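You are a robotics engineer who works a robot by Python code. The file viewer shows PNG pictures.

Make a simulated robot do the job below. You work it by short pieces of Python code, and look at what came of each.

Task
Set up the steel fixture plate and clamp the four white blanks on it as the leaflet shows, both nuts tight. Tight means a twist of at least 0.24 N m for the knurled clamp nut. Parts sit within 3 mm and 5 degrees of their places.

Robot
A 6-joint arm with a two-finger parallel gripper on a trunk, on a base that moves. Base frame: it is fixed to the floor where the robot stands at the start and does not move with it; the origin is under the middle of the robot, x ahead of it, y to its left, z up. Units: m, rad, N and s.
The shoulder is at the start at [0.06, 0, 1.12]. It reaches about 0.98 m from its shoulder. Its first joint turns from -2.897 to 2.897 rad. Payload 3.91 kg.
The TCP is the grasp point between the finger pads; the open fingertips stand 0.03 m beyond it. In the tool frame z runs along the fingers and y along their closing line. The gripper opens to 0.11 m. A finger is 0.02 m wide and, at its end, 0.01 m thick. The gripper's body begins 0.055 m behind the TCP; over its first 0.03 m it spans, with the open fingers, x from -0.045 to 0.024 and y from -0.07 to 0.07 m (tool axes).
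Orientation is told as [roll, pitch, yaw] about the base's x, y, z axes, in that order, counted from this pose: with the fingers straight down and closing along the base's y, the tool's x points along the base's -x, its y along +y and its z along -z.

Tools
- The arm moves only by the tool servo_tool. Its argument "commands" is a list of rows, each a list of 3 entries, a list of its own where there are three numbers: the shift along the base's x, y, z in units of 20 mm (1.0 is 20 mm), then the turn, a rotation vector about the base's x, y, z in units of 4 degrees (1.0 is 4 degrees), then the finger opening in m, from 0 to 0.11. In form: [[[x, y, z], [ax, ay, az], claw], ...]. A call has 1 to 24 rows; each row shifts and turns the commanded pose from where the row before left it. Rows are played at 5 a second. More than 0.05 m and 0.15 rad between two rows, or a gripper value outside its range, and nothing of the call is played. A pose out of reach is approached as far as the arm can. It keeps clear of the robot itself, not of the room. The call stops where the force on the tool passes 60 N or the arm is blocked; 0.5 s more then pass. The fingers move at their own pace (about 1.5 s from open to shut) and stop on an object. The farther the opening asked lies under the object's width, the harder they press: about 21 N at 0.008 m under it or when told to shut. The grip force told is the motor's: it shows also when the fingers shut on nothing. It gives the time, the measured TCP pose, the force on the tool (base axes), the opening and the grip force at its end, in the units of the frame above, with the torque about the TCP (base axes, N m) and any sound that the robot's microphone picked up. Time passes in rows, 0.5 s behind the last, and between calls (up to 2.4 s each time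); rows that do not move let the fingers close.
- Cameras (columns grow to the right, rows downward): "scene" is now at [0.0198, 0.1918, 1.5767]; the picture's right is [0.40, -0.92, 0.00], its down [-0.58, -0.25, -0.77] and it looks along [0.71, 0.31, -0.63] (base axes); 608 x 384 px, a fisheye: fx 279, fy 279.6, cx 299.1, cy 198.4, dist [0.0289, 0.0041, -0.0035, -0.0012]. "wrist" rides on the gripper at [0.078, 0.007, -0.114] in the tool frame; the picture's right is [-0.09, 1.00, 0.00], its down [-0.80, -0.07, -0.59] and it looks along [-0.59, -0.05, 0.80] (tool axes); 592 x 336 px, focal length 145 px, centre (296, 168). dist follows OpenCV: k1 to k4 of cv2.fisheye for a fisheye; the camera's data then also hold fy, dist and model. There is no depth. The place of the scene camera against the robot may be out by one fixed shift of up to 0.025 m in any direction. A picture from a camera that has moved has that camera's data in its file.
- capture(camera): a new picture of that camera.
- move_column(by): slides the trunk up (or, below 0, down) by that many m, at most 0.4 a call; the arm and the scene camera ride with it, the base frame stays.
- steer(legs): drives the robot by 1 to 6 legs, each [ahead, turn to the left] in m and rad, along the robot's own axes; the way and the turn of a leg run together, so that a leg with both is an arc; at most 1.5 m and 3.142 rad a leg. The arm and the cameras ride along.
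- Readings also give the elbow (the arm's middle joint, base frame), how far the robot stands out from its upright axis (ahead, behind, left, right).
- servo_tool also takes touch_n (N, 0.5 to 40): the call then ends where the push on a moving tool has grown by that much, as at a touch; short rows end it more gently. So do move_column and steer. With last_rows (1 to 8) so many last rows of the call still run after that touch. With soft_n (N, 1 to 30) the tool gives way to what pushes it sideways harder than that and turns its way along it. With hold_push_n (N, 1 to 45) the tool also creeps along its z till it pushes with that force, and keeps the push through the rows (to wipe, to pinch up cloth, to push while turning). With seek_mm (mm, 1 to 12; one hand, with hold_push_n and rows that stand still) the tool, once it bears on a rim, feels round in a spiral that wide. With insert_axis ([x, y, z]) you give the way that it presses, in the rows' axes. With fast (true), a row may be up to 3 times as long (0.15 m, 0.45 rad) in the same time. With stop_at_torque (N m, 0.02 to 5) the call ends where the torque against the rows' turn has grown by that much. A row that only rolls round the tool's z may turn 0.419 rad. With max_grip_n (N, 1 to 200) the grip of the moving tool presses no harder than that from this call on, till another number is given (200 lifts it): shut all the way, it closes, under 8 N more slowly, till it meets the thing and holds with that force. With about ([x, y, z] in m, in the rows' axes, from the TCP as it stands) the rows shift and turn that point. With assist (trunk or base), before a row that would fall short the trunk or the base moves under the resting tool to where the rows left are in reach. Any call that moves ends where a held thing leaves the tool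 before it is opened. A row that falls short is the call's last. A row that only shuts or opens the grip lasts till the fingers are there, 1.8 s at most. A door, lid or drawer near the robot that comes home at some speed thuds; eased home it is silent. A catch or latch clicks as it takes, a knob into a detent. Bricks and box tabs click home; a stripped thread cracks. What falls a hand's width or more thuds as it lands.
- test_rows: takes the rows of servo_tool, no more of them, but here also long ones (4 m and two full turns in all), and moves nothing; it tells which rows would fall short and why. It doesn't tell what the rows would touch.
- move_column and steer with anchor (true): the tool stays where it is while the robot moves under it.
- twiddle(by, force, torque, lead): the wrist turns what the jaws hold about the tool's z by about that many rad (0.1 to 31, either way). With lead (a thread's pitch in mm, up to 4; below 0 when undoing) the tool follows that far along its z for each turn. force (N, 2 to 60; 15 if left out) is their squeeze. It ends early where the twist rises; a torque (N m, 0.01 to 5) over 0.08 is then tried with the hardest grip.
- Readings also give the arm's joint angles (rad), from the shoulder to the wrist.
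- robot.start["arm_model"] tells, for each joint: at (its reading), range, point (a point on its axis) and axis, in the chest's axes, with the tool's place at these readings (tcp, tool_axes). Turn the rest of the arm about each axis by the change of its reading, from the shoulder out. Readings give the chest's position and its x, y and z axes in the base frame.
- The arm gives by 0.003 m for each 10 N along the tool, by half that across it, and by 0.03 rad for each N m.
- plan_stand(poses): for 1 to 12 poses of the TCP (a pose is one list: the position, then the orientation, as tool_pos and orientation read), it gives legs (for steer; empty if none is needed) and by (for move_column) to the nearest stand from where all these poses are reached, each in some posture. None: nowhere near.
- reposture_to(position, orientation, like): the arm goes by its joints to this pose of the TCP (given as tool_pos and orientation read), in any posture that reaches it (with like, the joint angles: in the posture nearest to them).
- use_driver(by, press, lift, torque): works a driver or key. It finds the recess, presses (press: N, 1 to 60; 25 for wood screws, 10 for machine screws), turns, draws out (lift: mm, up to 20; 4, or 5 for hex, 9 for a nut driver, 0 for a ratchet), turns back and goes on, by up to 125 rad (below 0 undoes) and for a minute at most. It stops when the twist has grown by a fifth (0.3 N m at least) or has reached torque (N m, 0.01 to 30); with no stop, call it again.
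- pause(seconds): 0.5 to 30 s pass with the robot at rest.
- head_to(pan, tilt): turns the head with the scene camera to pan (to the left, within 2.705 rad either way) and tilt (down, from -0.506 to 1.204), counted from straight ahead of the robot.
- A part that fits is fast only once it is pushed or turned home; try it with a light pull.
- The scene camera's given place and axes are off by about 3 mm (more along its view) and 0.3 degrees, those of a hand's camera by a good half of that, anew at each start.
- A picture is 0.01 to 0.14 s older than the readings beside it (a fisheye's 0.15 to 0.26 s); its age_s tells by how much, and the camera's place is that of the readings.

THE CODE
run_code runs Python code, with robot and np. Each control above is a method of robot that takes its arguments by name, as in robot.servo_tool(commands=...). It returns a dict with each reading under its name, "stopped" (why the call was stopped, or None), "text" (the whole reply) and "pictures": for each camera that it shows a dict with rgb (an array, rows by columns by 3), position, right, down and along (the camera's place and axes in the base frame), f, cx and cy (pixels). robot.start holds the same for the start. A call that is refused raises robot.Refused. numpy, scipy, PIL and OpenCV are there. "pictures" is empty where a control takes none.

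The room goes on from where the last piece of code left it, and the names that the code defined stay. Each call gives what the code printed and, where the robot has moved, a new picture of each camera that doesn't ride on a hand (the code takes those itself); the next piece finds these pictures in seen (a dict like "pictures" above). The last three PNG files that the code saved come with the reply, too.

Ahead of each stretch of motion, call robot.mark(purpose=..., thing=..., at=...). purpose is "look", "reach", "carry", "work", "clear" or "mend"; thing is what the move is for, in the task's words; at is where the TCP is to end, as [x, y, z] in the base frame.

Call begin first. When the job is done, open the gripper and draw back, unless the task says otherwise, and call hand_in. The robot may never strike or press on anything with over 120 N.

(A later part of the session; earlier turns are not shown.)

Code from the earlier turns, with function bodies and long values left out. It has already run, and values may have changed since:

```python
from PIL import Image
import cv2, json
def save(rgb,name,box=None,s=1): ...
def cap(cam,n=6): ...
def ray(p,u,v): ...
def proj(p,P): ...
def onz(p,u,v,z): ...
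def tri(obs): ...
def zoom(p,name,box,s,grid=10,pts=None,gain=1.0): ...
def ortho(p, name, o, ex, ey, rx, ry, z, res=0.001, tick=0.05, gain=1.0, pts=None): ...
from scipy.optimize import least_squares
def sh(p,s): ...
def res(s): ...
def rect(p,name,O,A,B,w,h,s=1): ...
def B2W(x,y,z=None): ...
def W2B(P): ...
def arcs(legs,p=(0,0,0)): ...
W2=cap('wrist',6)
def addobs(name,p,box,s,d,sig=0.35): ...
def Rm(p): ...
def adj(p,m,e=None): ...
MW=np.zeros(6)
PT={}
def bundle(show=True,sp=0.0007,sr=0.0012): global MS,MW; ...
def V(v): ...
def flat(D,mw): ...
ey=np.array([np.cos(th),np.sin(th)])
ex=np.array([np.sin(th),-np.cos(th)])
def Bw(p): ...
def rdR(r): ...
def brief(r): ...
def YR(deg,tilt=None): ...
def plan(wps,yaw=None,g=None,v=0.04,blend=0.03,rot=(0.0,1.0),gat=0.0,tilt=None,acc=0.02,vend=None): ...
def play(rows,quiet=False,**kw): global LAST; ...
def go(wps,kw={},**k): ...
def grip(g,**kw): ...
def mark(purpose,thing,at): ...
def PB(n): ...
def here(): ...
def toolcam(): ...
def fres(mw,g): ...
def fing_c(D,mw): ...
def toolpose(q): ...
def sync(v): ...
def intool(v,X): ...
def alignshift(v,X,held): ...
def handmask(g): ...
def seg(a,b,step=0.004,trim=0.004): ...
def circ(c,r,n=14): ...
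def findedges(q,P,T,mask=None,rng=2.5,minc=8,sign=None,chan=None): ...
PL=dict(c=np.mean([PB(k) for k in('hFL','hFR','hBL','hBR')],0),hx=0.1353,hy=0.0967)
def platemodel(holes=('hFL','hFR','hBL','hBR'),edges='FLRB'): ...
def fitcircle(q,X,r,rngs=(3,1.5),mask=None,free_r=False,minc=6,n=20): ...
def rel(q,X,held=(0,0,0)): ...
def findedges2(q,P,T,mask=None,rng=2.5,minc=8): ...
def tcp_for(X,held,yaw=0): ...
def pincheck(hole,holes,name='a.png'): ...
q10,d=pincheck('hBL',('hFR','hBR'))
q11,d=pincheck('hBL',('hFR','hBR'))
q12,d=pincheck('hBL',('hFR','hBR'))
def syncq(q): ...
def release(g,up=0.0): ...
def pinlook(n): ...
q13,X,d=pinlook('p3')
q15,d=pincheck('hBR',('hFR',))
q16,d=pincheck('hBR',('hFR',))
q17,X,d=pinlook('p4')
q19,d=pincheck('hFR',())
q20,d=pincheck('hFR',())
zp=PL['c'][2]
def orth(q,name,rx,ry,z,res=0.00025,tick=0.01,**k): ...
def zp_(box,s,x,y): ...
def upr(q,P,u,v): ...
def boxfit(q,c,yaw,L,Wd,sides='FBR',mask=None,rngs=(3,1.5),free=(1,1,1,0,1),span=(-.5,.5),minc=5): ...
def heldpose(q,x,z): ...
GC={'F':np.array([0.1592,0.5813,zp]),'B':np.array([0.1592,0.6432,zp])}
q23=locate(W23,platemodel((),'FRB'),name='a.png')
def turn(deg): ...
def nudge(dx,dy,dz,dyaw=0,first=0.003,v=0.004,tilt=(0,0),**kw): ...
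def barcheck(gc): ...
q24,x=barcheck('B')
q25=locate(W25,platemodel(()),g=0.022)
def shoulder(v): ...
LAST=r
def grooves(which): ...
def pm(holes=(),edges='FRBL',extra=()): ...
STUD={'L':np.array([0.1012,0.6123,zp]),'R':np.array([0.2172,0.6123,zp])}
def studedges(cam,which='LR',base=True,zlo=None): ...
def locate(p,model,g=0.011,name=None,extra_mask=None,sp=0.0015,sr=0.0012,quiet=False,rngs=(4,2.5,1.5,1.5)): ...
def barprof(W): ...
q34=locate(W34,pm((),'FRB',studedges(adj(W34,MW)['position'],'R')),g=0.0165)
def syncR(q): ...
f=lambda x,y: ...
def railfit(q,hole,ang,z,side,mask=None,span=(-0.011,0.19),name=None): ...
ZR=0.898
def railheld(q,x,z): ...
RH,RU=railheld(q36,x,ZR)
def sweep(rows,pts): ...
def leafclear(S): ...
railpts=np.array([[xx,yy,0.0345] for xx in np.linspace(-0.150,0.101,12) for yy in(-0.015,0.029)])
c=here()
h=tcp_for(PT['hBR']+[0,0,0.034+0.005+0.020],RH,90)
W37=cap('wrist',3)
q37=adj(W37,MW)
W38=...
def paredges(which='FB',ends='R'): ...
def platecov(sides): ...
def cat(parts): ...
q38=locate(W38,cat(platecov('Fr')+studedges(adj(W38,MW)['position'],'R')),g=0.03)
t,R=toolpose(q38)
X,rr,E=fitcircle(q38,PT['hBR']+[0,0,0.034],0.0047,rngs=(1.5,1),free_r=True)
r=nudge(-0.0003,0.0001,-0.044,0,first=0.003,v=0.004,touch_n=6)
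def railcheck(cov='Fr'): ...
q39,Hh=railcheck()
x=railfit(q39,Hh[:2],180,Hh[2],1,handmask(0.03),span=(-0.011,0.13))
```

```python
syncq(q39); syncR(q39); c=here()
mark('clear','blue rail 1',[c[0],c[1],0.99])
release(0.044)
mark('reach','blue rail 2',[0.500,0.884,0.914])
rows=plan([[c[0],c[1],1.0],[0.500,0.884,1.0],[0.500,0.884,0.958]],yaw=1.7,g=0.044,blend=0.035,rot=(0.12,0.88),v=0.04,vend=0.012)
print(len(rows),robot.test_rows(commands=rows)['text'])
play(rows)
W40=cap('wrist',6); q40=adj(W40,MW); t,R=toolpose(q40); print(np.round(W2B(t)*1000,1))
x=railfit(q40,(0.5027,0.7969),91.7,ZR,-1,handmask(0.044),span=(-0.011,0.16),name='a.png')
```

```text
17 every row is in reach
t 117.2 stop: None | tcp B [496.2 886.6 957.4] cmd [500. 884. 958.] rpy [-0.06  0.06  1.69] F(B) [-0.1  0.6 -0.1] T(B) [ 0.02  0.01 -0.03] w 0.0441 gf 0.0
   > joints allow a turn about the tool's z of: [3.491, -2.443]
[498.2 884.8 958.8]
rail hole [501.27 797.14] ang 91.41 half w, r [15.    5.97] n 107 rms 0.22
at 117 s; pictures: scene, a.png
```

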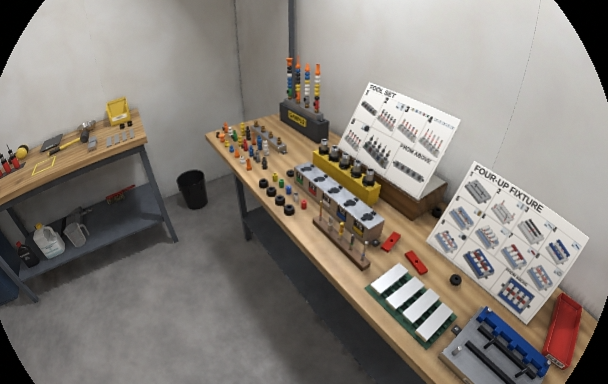

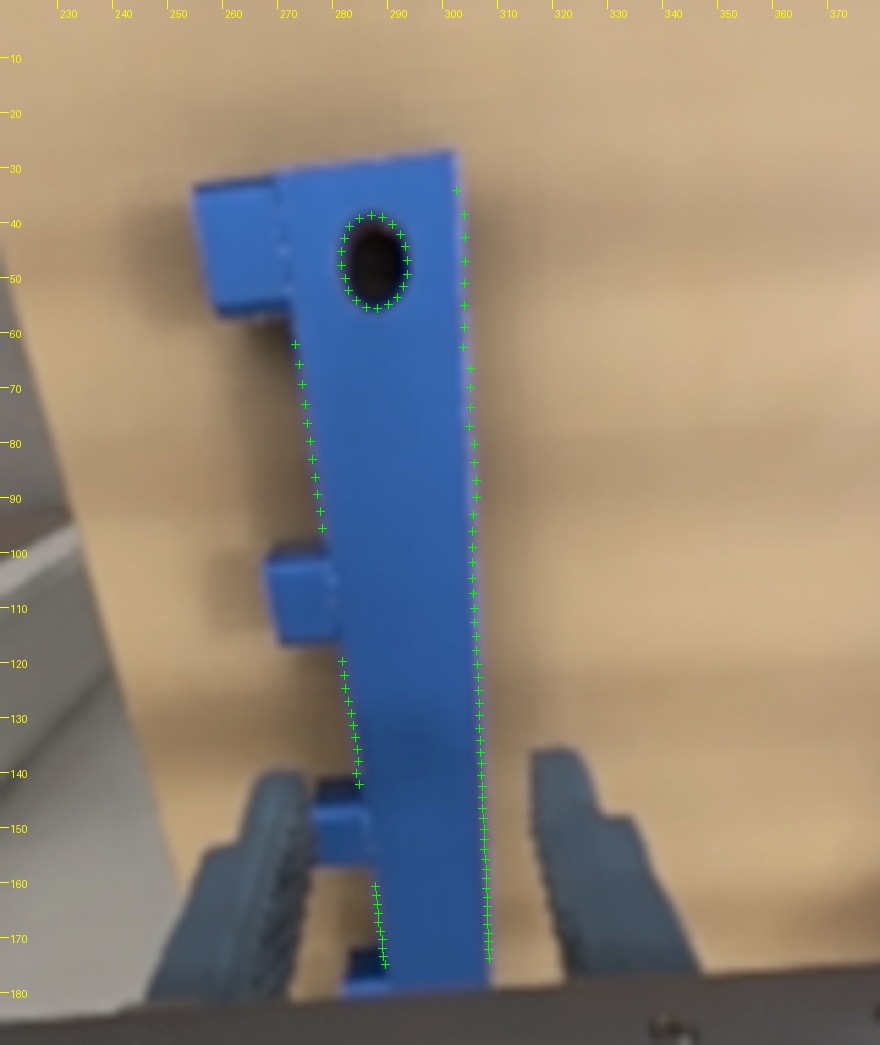

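```python
syncq(q40); syncR(q40)
u=np.array([np.cos(x[2]),np.sin(x[2])]); gp=x[:2]+0.087*u; yw=np.degrees(x[2])-90
go([[gp[0],gp[1],0.94],[gp[0],gp[1],0.914]],yaw=yw,v=0.015,acc=0.012,vend=0.008,blend=0.008,rot=(0,0.5))
grip(0.0)
W41=cap('wrist',6); q41=adj(W41,MW); t,R=toolpose(q41); print(np.round(W2B(t)*1000,1))
zt=(t[2]+LAST['tool_pos'][2])/2
x=railfit(q41,x[:2],np.degrees(x[2]),ZR+t[2]-zt,-1,handmask(0.03),span=(-0.011,0.13),name='b.png')
RH,RU=railheld(q41,x,ZR+t[2]-zt)
syncq(q41); syncR(q41); c=here()
h=tcp_for(PT['hFR']+[0,0,0.034+0.005+0.020],RH,90); print(h)
railpts[:,1]*=-1
rows=plan([[c[0],c[1]-0.004,1.008],[0.38,0.62,1.008],[h[0],h[1],1.008],h],yaw=89.8,blend=0.04,v=0.036,acc=0.009,vend=0.008,rot=(0.24,0.86))
S=sweep(rows,railpts); print(len(rows),'leaflet',leafclear(S),'y range',S[...,1].max(),S[...,1].min())
print(robot.test_rows(commands=rows[:24])['text'])
```

```text
t 118.6 stop: None | tcp B [499.1 884.6 913.2] cmd [499.1 884.1 914. ] rpy [0.   0.17 1.46] F(B) [ 0.4  0.9 -0.4] T(B) [-0.01 -0.01  0.04] w 0.0441 gf 0.1
   > joints allow a turn about the tool's z of: [3.491, -2.443]
t 119.5 stop: None | tcp B [498.8 884.9 913. ] cmd [499.1 884.1 914. ] rpy [0.11 0.23 1.57] F(B) [-2.2 -0.9  1.2] T(B) [ 0.09 -0.07  0.11] w 0.0297 gf 21.1
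   > mean force: [-0.43, 0.54, 0.32]
   > joints allow a turn about the tool's z of: [3.491, -2.443]
[501.4 882.6 913. ]
rail hole [503.99 796.86] ang 91.33 half w, r [15.05  6.21] n 56 rms 0.33
hole in tool [85.77 -0.31 15.11] dir [-1.     -0.0031 -0.0013]
[0.18496209 0.53638932 0.98219883]
21 leaflet 0.13703367609383493 y range 1.033214365099009 0.5210368603397667
every row is in reach
at 120 s; pictures: scene, b.png
```

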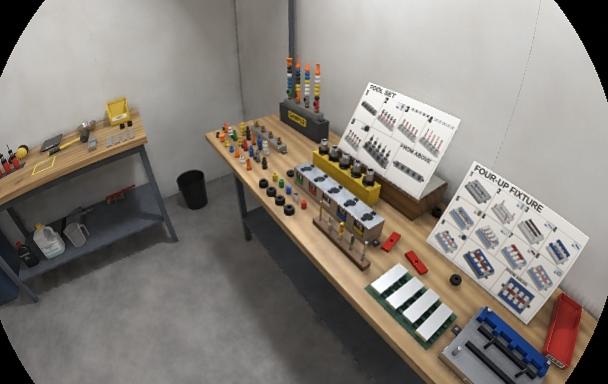

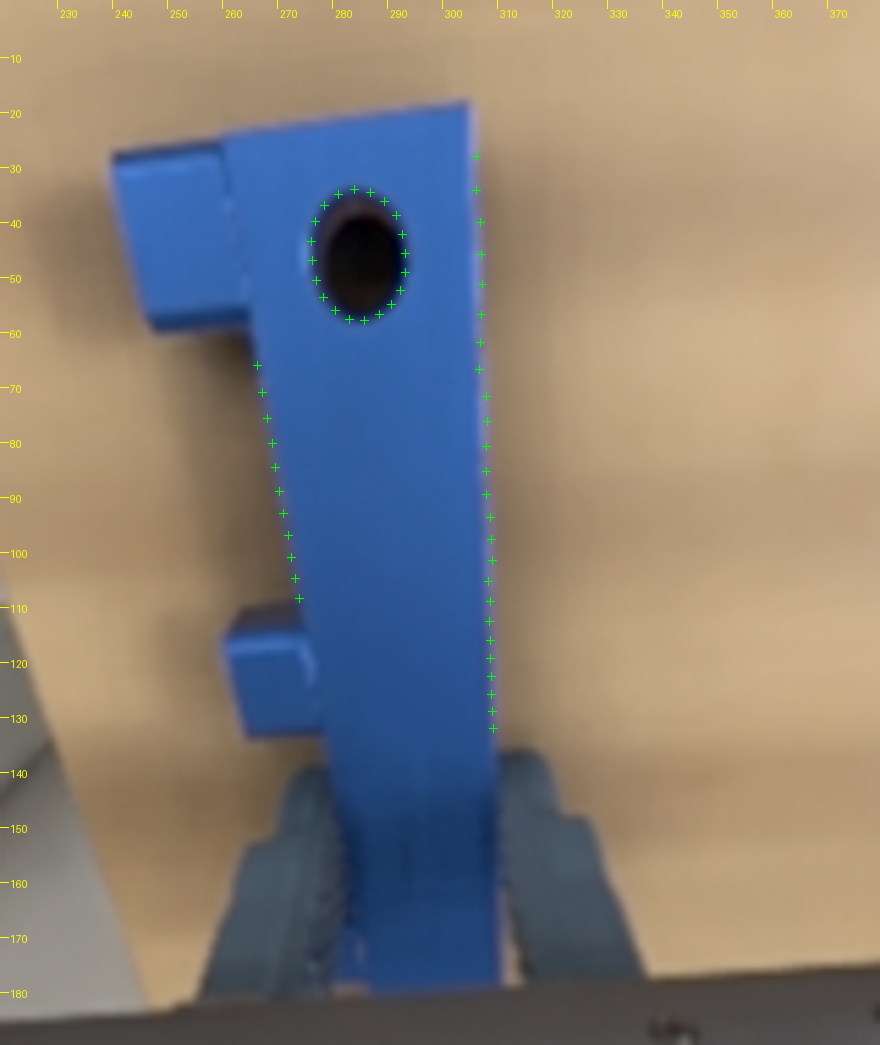

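```python
mark('carry','blue rail 2',h-[0,0,0.039])
play(rows)
def grayq(q):
    p=dict(q); g=cv2.cvtColor(q['rgb'],cv2.COLOR_RGB2GRAY); p['rgb']=np.dstack([g]*3); return p
def paredge_long(k,s,z=0.918):
    g=GC[k]; return [seg(Bw([g[0]-0.10,g[1]+s*0.006,z]),Bw([g[0]+0.10,g[1]+s*0.006,z]))]
def platecov(sides):
    c=PL['c']; parts=[]
    for s in sides:
        if s=='F': parts.append(seg(Bw(c+[-PL['hx'],-PL['hy'],0]),Bw(c+[PL['hx'],-PL['hy'],0])))
        if s=='B': parts.append(seg(Bw(c+[-PL['hx'],PL['hy'],0]),Bw(c+[PL['hx'],PL['hy'],0])))
        if s=='r': parts.append(seg(Bw(c+[PL['hx'],-0.03,0]),Bw(c+[PL['hx'],0.025,0]),0.002))
        if s=='q': parts.append(seg(Bw(c+[PL['hx'],-0.025,0]),Bw(c+[PL['hx'],0.09,0]),0.002))
    return parts
W42=cap('wrist',6)
q42=locate(W42,cat(platecov('q')+paredge_long('B',1)+paredge_long('F',1)+paredges()+studedges(adj(W42,MW)['position'],'R')),g=0.03,name='c.png')
t,R=toolpose(q42); Hh=W2B(t+R@RH); print(Hh)
x=railfit(grayq(q42),Hh[:2],180,Hh[2],-1,handmask(0.03),span=(-0.011,0.13),name='a.png'); railheld(q42,x,Hh[2])
x_=railfit(q42,Hh[:2],180,Hh[2],-1,handmask(0.03),span=(-0.011,0.13))
print('rail 1 at its hover, grey:'); railfit(grayq(q38),(0.2715,0.6876),180,0.9683,1,handmask(0.03),span=(-0.011,0.13))
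X,rr,E=fitcircle(q42,PT['hFR']+[0,0,0.034],0.0047,rngs=(1.5,1),free_r=True); print('pin top',np.round(W2B(X)*1000,2),rr)
zoom(q42,'b.png',(268,25,303,65),16,pts=E,gain=1.3)
```

```text
t 124.1 stop: None | tcp B [182.  537.7 980.9] cmd [185.  536.4 982.2] rpy [ 0.11  0.17 89.41] F(B) [ 0.   0.4 -4.1] T(B) [-0.03 -0.16  0.02] w 0.0297 gf 21.8
   > joints allow a turn about the tool's z of: [4.712, -1.222]
edges 155 rms px 0.2 corr [-0.6 -1.1  0.3 -0.6 -0.1 -0.4 -0.1] tool [183.9 537.1 981. ] [ 2.300e-01 -1.000e-02  8.931e+01]
[0.26969047 0.53628848 0.9658497 ]
rail hole [269.78 536.03] ang 179.37 half w, r [14.73  4.47] n 52 rms 0.19
hole in tool [ 8.587e+01 -5.000e-02  1.511e+01] dir [-1.e+00  1.e-03  3.e-04]
rail hole [270.45 535.16] ang 177.98 half w, r [15.04  5.29] n 45 rms 0.41
rail 1 at its hover, grey:
rail hole [270.59 687.44] ang 179.8 half w, r [14.65  5.09] n 51 rms 0.13
pin top [270.65 536.39 942.09] 0.004540441726935644
at 124 s; pictures: scene, c.png, a.png, b.png
```

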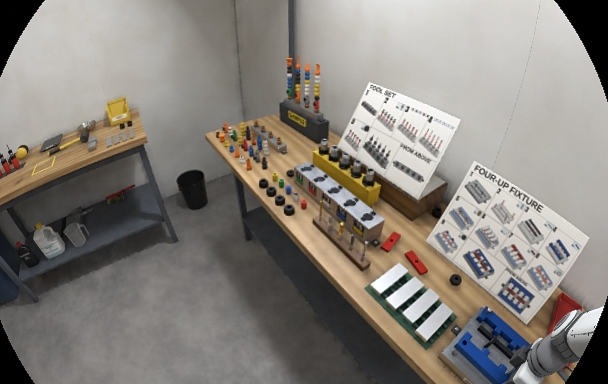

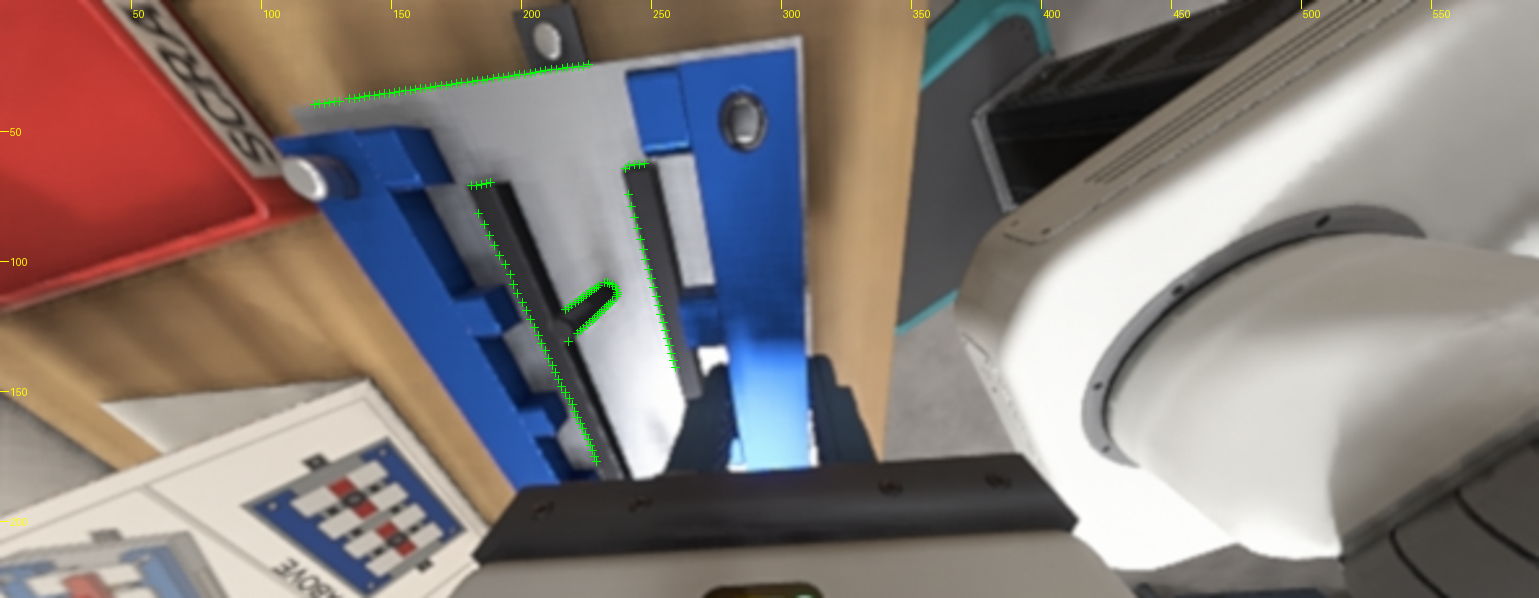

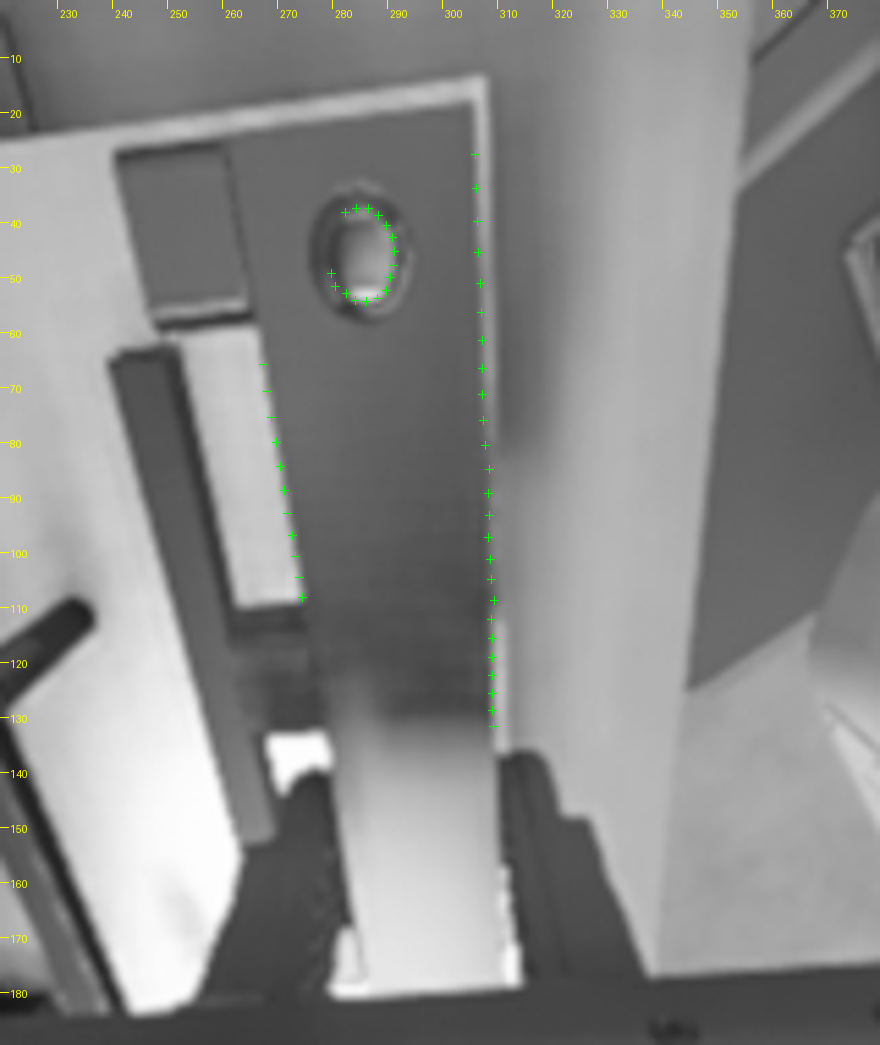

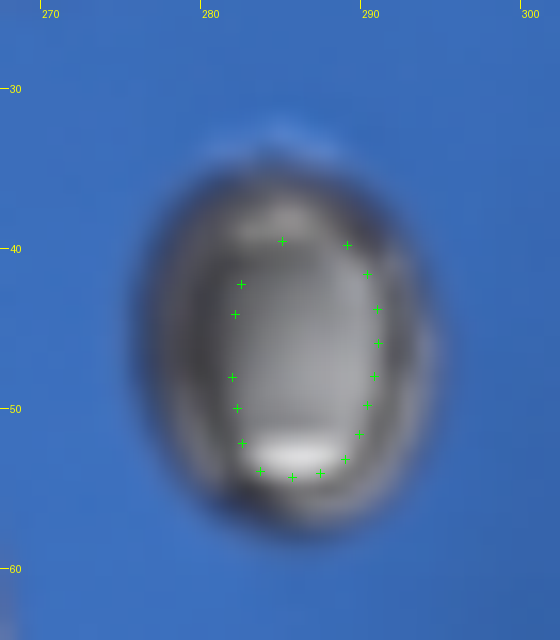

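```python
syncq(q42); syncR(q42)
r=nudge(0.0010,-0.0002,-0.042,0.5,first=0.002,v=0.004,touch_n=6)
W43=cap('wrist',5)
q43=locate(W43,cat(platecov('q')+paredge_long('B',1)+paredge_long('F',1)+paredges()+studedges(adj(W43,MW)['position'],'R')),g=0.03)
t,R=toolpose(q43); Hh=W2B(t+R@RH); print(Hh,'rail bottom over plate at near hole',round((Hh[2]-0.02-zp)*1000,1))
zoom(q43,'a.png',(60,0,410,200),4.4,gain=1.2)
S=cap('scene',6); zoom(S,'b.png',(430,300,560,384),10,gain=1.4)
```

```text
t 127.2 stop: stopped in row 11: the force on the tool changed by as much as was asked; the commanded pose now lies on the row's line, as far along as the tool got | tcp B [182.8 537.5 942.5] cmd [182.8 537.5 942.5] rpy [ 0.   -0.11 90.44] F(B) [ 0.6 -1.  -2.8] T(B) [-0.09 -0.07 -0.11] w 0.0297 gf 21.1
   > joints allow a turn about the tool's z of: [4.712, -1.222]
   > stopped in row 11: the force on the tool changed by as much as was asked; the commanded pose now lies on the row's line, as far along as the tool got
edges 137 rms px 0.27 corr [ 0.4 -0.6 -0.1 -0.3 -0.1 -0.4 -0.1] tool [185.2 537.1 942.8] [-9.000e-02 -1.600e-01  9.023e+01]
[0.2709065  0.53775487 0.92747022] rail bottom over plate at near hole -0.6
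at 127 s; pictures: scene, a.png, b.png
```

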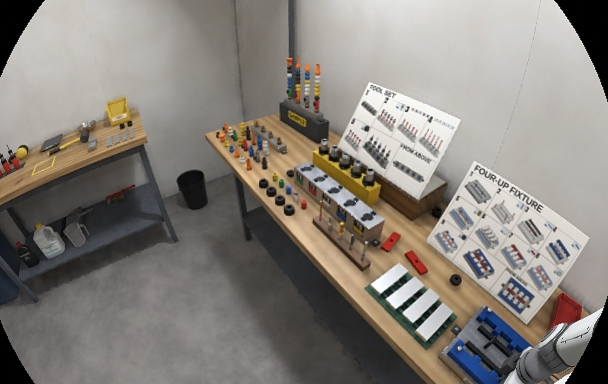

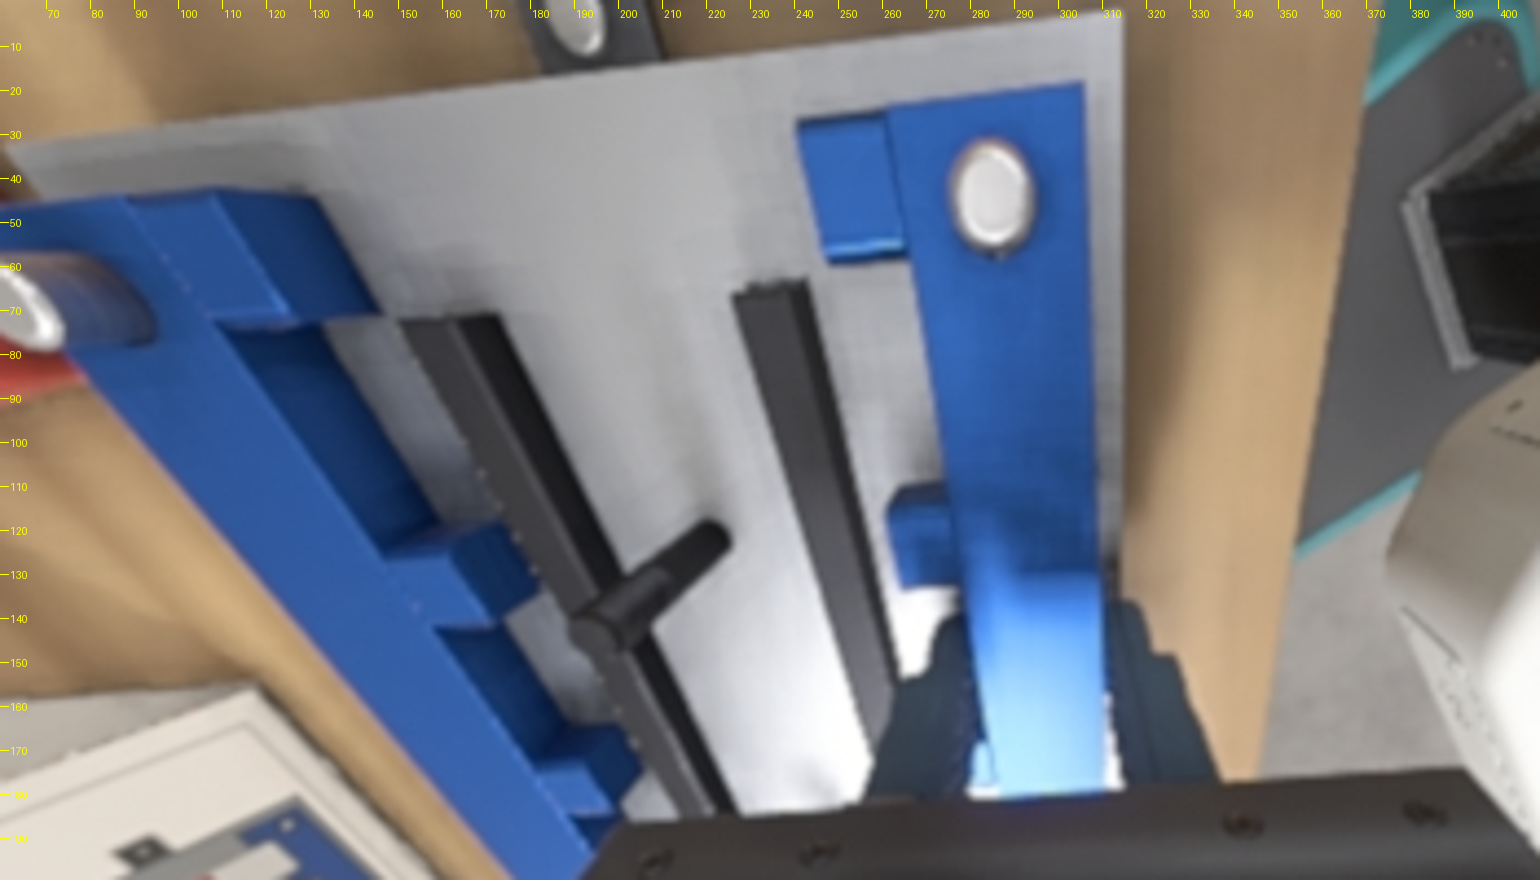

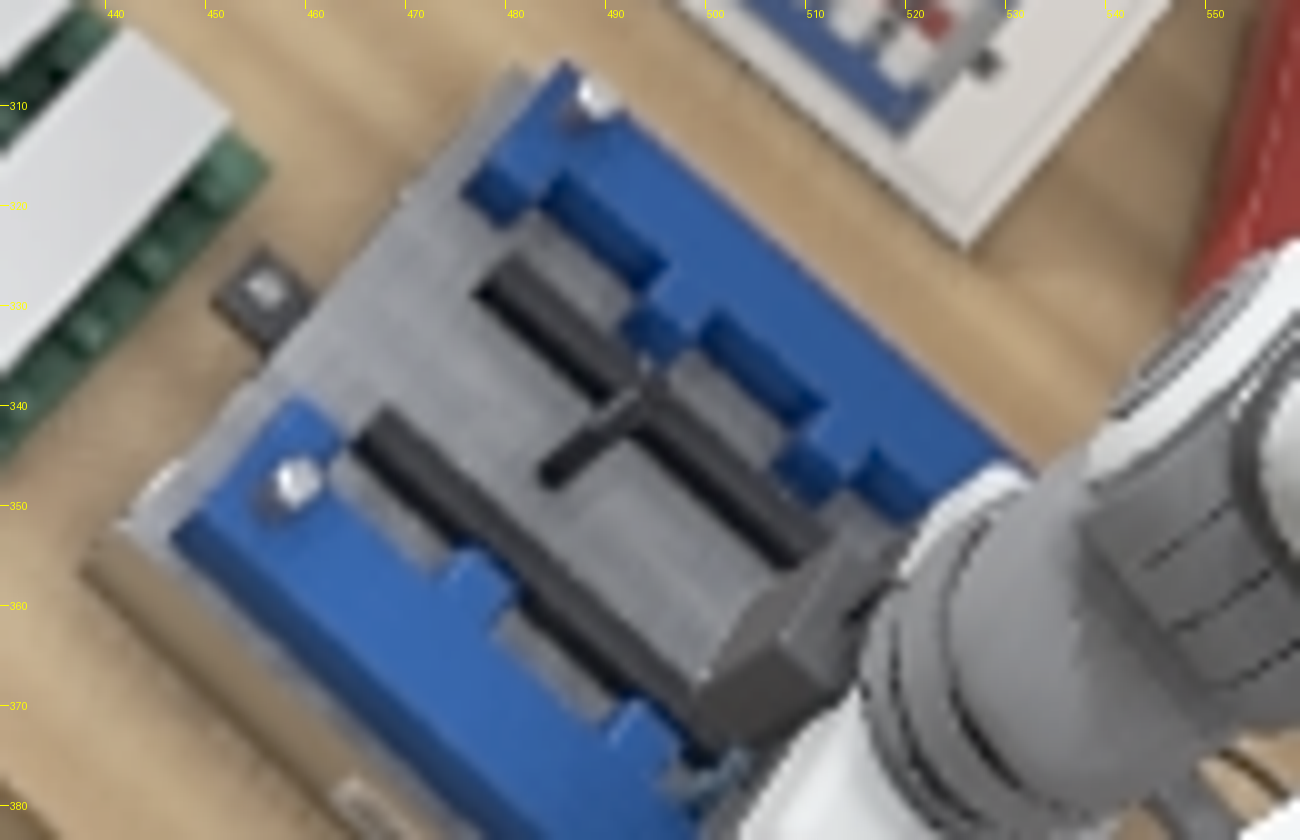

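```python
q19b=q19
def orths(qs,name,rx,ry,z,res=0.0002,gain=1.3,pts=None):
    ims=[]
    for q in qs:
        orth(q,'tmp_.jpg',rx,ry,z,res=res,gain=gain,pts=pts); ims.append(np.array(Image.open('tmp_.jpg')))
    rows_=[np.hstack(ims[i:i+2]) for i in range(0,len(ims),2)]
    Image.fromarray(np.vstack(rows_)).save(name)
orths([q15,q16,q13,q17],'a.png',(0.355,0.55),(0.575,0.66),0.898,res=0.00025)
orths([q15,q16,q13,q17],'b.png',(0.355,0.55),(0.575,0.66),0.920,res=0.00025)
```

```text
at 127 s; pictures: a.png, b.png
```

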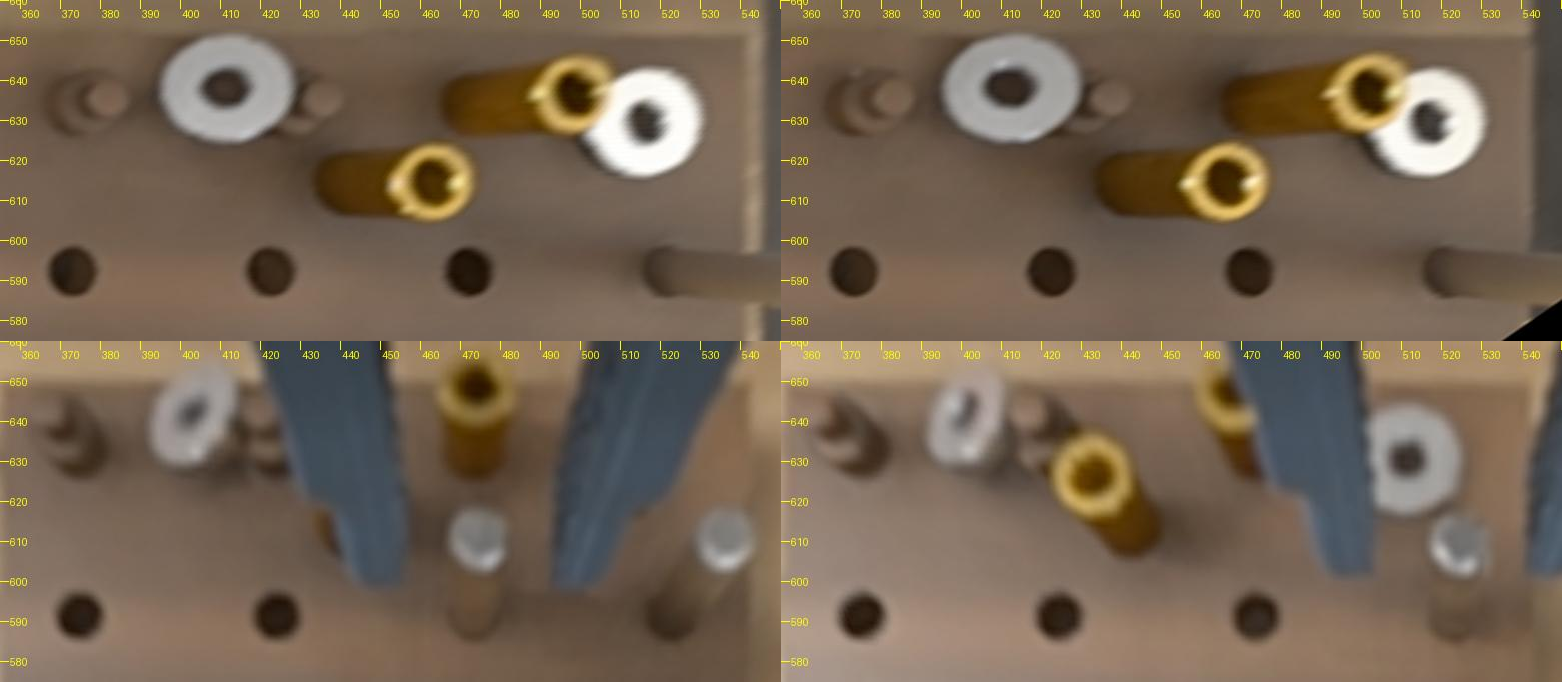

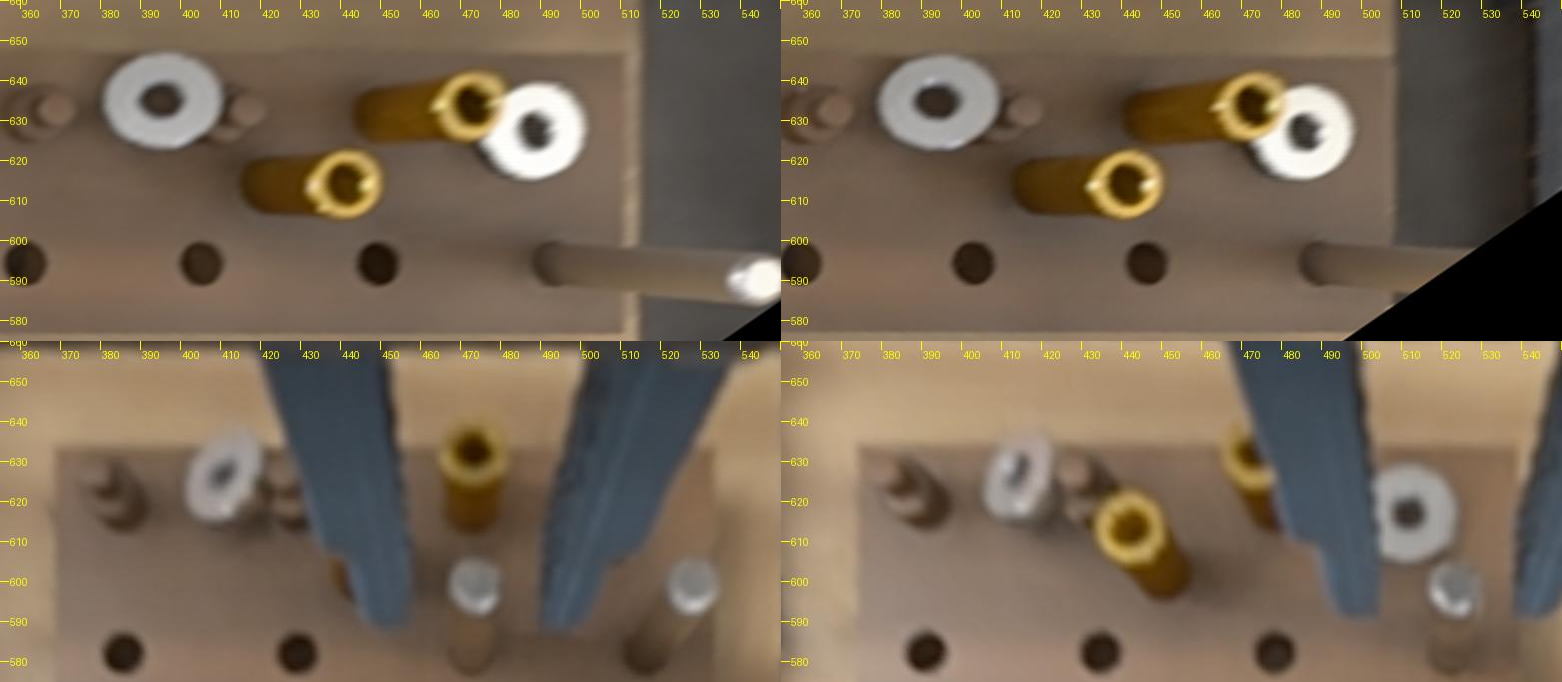

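```python
def studtop(qs,k):
    res_=[]
    X=Bw(STUD[k]+[0,0,0.0509]); x=np.r_[X,0.004]
    for rng in(2,1.2):
        data=[]
        for q in qs:
            cam=np.array(q['position']); d=x[:3]-cam; d[2]=0; d/=np.linalg.norm(d); n=np.array([-d[1],d[0],0]); a=np.linspace(-1.5,1.5,13)
            U=np.cos(a)[:,None]*d+np.sin(a)[:,None]*n; T=-np.sin(a)[:,None]*d+np.cos(a)[:,None]*n
            I,E,N=findedges(q,x[:3]+x[3]*U,T,handmask(0.012),rng=rng,minc=12)
            if len(I): data.append((q,U[I],E,N))
        o=least_squares(lambda x: np.concatenate([np.sum((proj(q,x[:3]+x[3]*U)-E)*N,1)/0.4 for q,U,E,N in data]+[[(x[3]-0.004)/0.0002]]),x,x_scale=0.001,loss='soft_l1'); x=o.x
    print(k,np.round(W2B(x[:3])*1000,2),round(x[3]*1000,2),len(o.fun),np.std(o.fun).round(2))
q2=locate(W2,platemodel(),g=0.11,quiet=True)
for k in 'LR': studtop([q10,q11,q12,q15,q16,q2,q19,q20,q25,q34,q23,q24],k)
syncq(q43); syncR(q43); c=here()
mark('clear','blue rail 2',[c[0],c[1],0.99])
release(0.040)
b=np.array([0.4728,0.633,0.920])
mark('reach','brass sleeve 1',b+[0,0,0.021])
rows=plan([[c[0],c[1],1.005],[b[0],b[1],1.005],b+[0,0,0.042]],yaw=0,g=0.027,blend=0.03,rot=(0.12,0.88),v=0.04,vend=0.012,gat=0.2)
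play(rows)
W44=cap('wrist',6); q44=adj(W44,MW); t,R=toolpose(q44); print(np.round(W2B(t)*1000,1))
X,rr,E=fitcircle(q44,Bw(b),0.008,rngs=(3,1.5,1),mask=handmask(0.027)); print(np.round(W2B(X)*1000,1),np.round(rel(q44,X)*1000,1))
zoom(q44,'a.png',(230,95,380,185),10,pts=E,gain=1.3)
```

```text
L [100.96 612.23 959.66] 4.15 95 1.11
R [217.2 612.1 959.9] 4.2 110 1.09
t 132.0 stop: None | tcp B [470.8 633.1 961.7] cmd [472.8 633.  962. ] rpy [0.11 0.29 0.08] F(B) [0.6 0.4 0.5] T(B) [ 0.02 -0.    0.01] w 0.0267 gf 0.0
   > joints allow a turn about the tool's z of: [3.665, -2.269]
[472.4 632.7 961.3]
[471.  632.9 920. ] [ -1.4   0.3 -41.3]
at 132 s; pictures: scene, a.png
```

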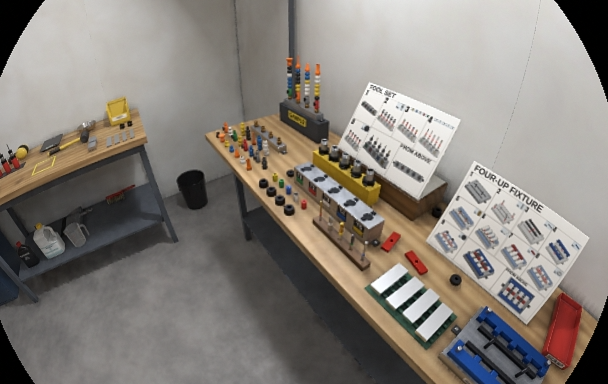

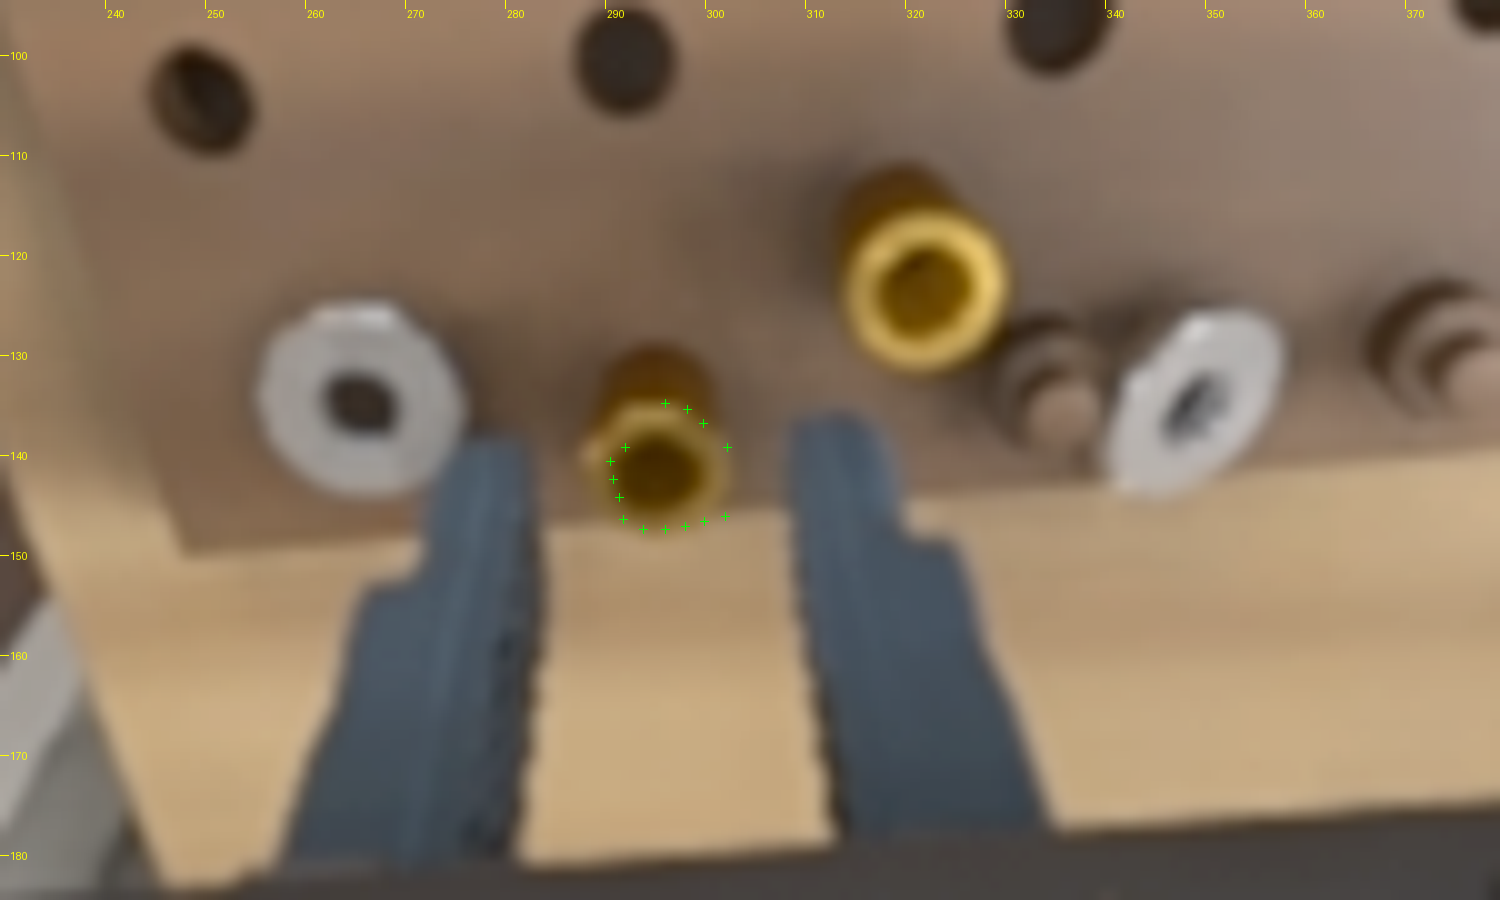

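```python
ZST=0.9598; STUD['L'][:2]=[0.1011,0.6123]; STUD['R'][:2]=[0.2172,0.6122]
def blockmodel():
    return cat([circ(Bw([xx,0.5917,0.898]),0.0061) for xx in(0.3733,0.4233,0.4733,0.5232)])
q44=locate(W44,blockmodel(),g=0.027)
X,rr,E=fitcircle(grayq(q44),Bw(b),0.0046,rngs=(1.5,1),free_r=True); d=rel(q44,X); print(np.round(W2B(X)*1000,1),rr,np.round(d*1000,1))
X1,rr,E1=fitcircle(grayq(q44),Bw([0.4417,0.614,0.920]),0.0046,rngs=(1.5,1),free_r=True); print(np.round(W2B(X1)*1000,1),rr)
syncq(q44); syncR(q44); c=here()
go([c+[d[0],d[1]+0.0005,-0.008],c+[d[0],d[1]+0.0005,d[2]+0.020]],v=0.01,acc=0.008,blend=0.004,yaw=0)
grip(0.0)
W45=cap('wrist',6); q45=locate(W45,blockmodel(),g=0.016)
t,R=toolpose(q45); print('old place in tool',np.round(R.T@(X-t)*1000,2))
X2,rr,E=fitcircle(grayq(q45),X,0.0046,rngs=(1.5,1),free_r=True); SL=R.T@(X2-t); print('sleeve top in tool',np.round(SL*1000,2),rr)
zoom(q45,'a.png',(270,120,325,170),16,pts=E,gain=1.4)
```

```text
edges 56 rms px 0.12 corr [-0.5 -0.3  1.6  0.1 -0.   0.3  0.1] tool [472.4 632.1 962.9] [ 0.17  0.04 -0.09]
[473.5 633.5 920. ] 0.005351607304623745 [  1.1   1.3 -42.9]
[441.6 613.9 920. ] 0.0051501060201772485
t 133.1 stop: None | tcp B [471.8 634.4 939. ] cmd [473.5 634.  940. ] rpy [0.11 0.29 0.08] F(B) [ 0.2 -0.6 -0.4] T(B) [ 0.01 -0.03  0.01] w 0.0267 gf 0.0
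   > joints allow a turn about the tool's z of: [3.665, -2.269]
t 133.9 stop: None | tcp B [471.7 634.5 938.9] cmd [473.5 634.  940. ] rpy [0.11 0.29 0.08] F(B) [ 0.1 -1.   0.4] T(B) [0.01 0.01 0.02] w 0.016 gf 21.3
   > mean force: [0.24, 0.01, -0.05]
   > joints allow a turn about the tool's z of: [3.665, -2.269]
edges 56 rms px 0.11 corr [-1.6  1.1  1.1  0.3  0.2  0.1  0. ] tool [472.9 633.8 940.6] [ 0.07  0.1  -0.04]
old place in tool [ 0.26 -0.65 20.59]
sleeve top in tool [ 0.29  0.47 20.59] 0.004692769718972361
at 134 s; pictures: scene, a.png
```

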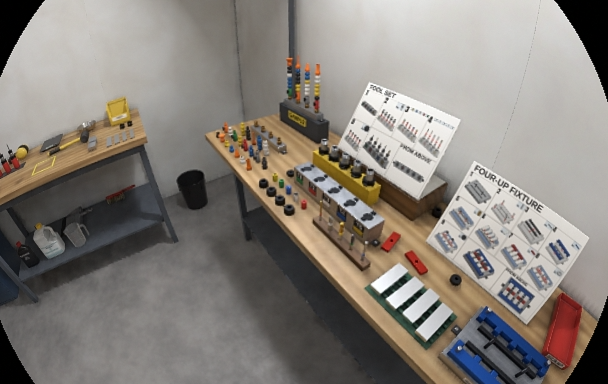

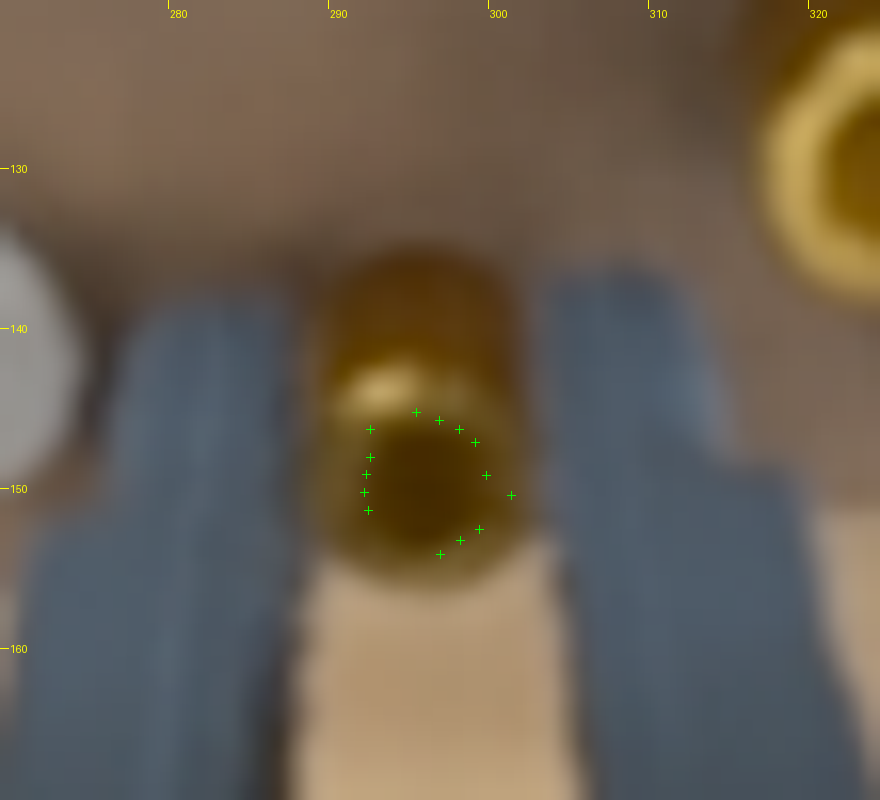

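```python
CX,CY=PL['c'][:2]
BOXES={'plate':([CX-PL['hx'],CY-PL['hy'],0.878],[CX+PL['hx'],CY+PL['hy'],zp])}
for k in 'FB': BOXES['par'+k]=(GC[k]+[-0.105,-0.006,0],GC[k]+[0.105,0.006,0.0098])
for k,s in(('F',-1),('B',1)):
    y0=CY+s*0.0753
    BOXES['rail'+k]=([CX-0.1245,y0-0.015,zp],[CX+0.1245,y0+0.015,zp+0.020])
    for i in range(-2,3):
        ya,yb=sorted([y0-s*0.015,y0-s*0.029]); BOXES['tooth%s%d'%(k,i)]=([CX+i*0.058-0.0085,ya,zp],[CX+i*0.058+0.0085,yb,zp+0.020])
    for sx in(-1,1): BOXES['pin%s%d'%(k,sx)]=([CX+sx*0.1119-0.007,y0-0.007,zp],[CX+sx*0.1119+0.007,y0+0.007,0.943])
for k in 'LR': BOXES['stud'+k]=(STUD[k]+[-0.0028,-0.0028,0],STUD[k]+[0.0028,0.0028,ZST-zp])
def visible(cam,P,boxes,pad=0.0):
    c=W2B(cam); Q=np.c_[P[:,:2]@ex,P[:,:2]@ey,P[:,2]]; D=Q-c; ok=np.ones(len(P),bool)
    for lo,hi in boxes:
        lo=np.array(lo)+0.0003-pad; hi=np.array(hi)-0.0003+pad
        with np.errstate(divide='ignore',invalid='ignore'):
            t1=(lo-c)/D; t2=(hi-c)/D
        a=np.minimum(t1,t2).max(1); b_=np.maximum(t1,t2).min(1)
        ok&=~((a<b_)&(a<1)&(b_>0))
    return ok
def topedges(box,cam,step=0.005,only_sil=True,sides='FBLR'):
    lo,hi=map(np.array,box); c=W2B(cam); z=hi[2]; out=[]
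    E={'F':([lo[0],lo[1],z],[hi[0],lo[1],z],c[1]>lo[1]),'B':([lo[0],hi[1],z],[hi[0],hi[1],z],c[1]<hi[1]),'L':([lo[0],lo[1],z],[lo[0],hi[1],z],c[0]>lo[0]),'R':([hi[0],lo[1],z],[hi[0],hi[1],z],c[0]<hi[0])}
    for k in sides:
        a,b_,sil=E[k]
        if sil or not only_sil: out.append(seg(Bw(a),Bw(b_),step,0.002))
    return out
STZ={'L':None,'R':None}
def fixmodel(cam,held=()):
    parts=[]
    def add(own,ps):
        for P,T in ps:
            ok=visible(cam,P,[v for k,v in BOXES.items() if k!=own and k!='plate']+list(held),pad=0.0)
            far=[v for k,v in BOXES.items() if k!=own and k!='plate' and np.array(v[1])[2]>P[:,2].max()-0.0005 and not(own.startswith('stud') and k.endswith(own[-1]) and not k.startswith('pin'))]
            if own!='x': ok&=visible(cam,P,far+list(held),pad=0.0022)
            parts.append((P[ok],T[ok]))
    add('plate',topedges(BOXES['plate'],cam,only_sil=False))
    for k in BOXES:
        if k.startswith(('par','rail')): add(k,topedges(BOXES[k],cam))
        if k.startswith('blank'): add(k,topedges(BOXES[k],cam,sides='LR'))
    for k in 'LR': add('stud'+k,studedges(cam,k,zlo=STZ[k]))
    return cat(parts)
def look(g,held=(),name=None,n=6):
    W=cap('wrist',n); q0=adj(W,MW); hb=[]
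    t,R=toolpose(q0)
    for lo,hi in held:
        C=np.array([W2B(t+R@np.array([a,b_,c_])) for a in(lo[0],hi[0]) for b_ in(lo[1],hi[1]) for c_ in(lo[2],hi[2])]); hb.append((C.min(0),C.max(0)))
    q=locate(grayq(W),fixmodel(q0['position'],hb),g=g,name=name,rngs=(3,2,1.5,1.2)); q['rgb']=W['rgb']; return q
SL[1]=0.0; SL[2]=0.0202; tip=SL+[0,0,0.022]
syncq(q45); syncR(q45); c=here()
h=tcp_for(Bw(STUD['L']+[0,0,ZST-zp+0.004]),tip)
mark('carry','brass sleeve 1',h-[0,0,0.056])
go([[c[0],c[1],1.028],[h[0],h[1],1.028],h],yaw=0,blend=0.022,vend=0.008)
SLB=[([-0.009,-0.009,0.02],[0.009,0.009,0.043])]
q46=look(0.016,SLB,'a.png')
def studcheck(q,k,tip,r=0.008,name='b.png'):
    d=rel(q,Bw(STUD[k]+[0,0,ZST-zp]),tip); print('shift needed',np.round(d*1000,2)); t,R=toolpose(q)
    P=cat(studedges(np.array(q['position']),k,zlo=STZ[k]))[0][::2]
    zoom(q,name,(270,105,325,165),15,pts=list(proj(q,P))+list(proj(q,circ(t+R@tip,r,12)[0])),gain=1.3); return d
d=studcheck(q46,'L',tip)
```

```text
t 137.3 stop: stopped in row 15: the held thing left the tool; the commanded pose is now the measured one | tcp B [ 102.5  614.  1018.5] cmd [ 102.5  614.  1018.5] rpy [-0.17  0.29  0.08] F(B) [-0.3  0.9  0.1] T(B) [-0.    0.01 -0.01] w 0.0 gf 16.7
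   > joints allow a turn about the tool's z of: [2.793, -2.967]
   > stopped in row 15: the held thing left the tool; the commanded pose is now the measured one
edges 329 rms px 0.25 corr [ 0.2 -1.1 -0.2 -0.3 -0.2  0.4  0. ] tool [ 104.8  614.2 1019.5] [-0.09  0.21 -0.05]
shift needed [ -3.77  -1.44 -17.5 ]
at 137 s; pictures: scene, a.png, b.png
```

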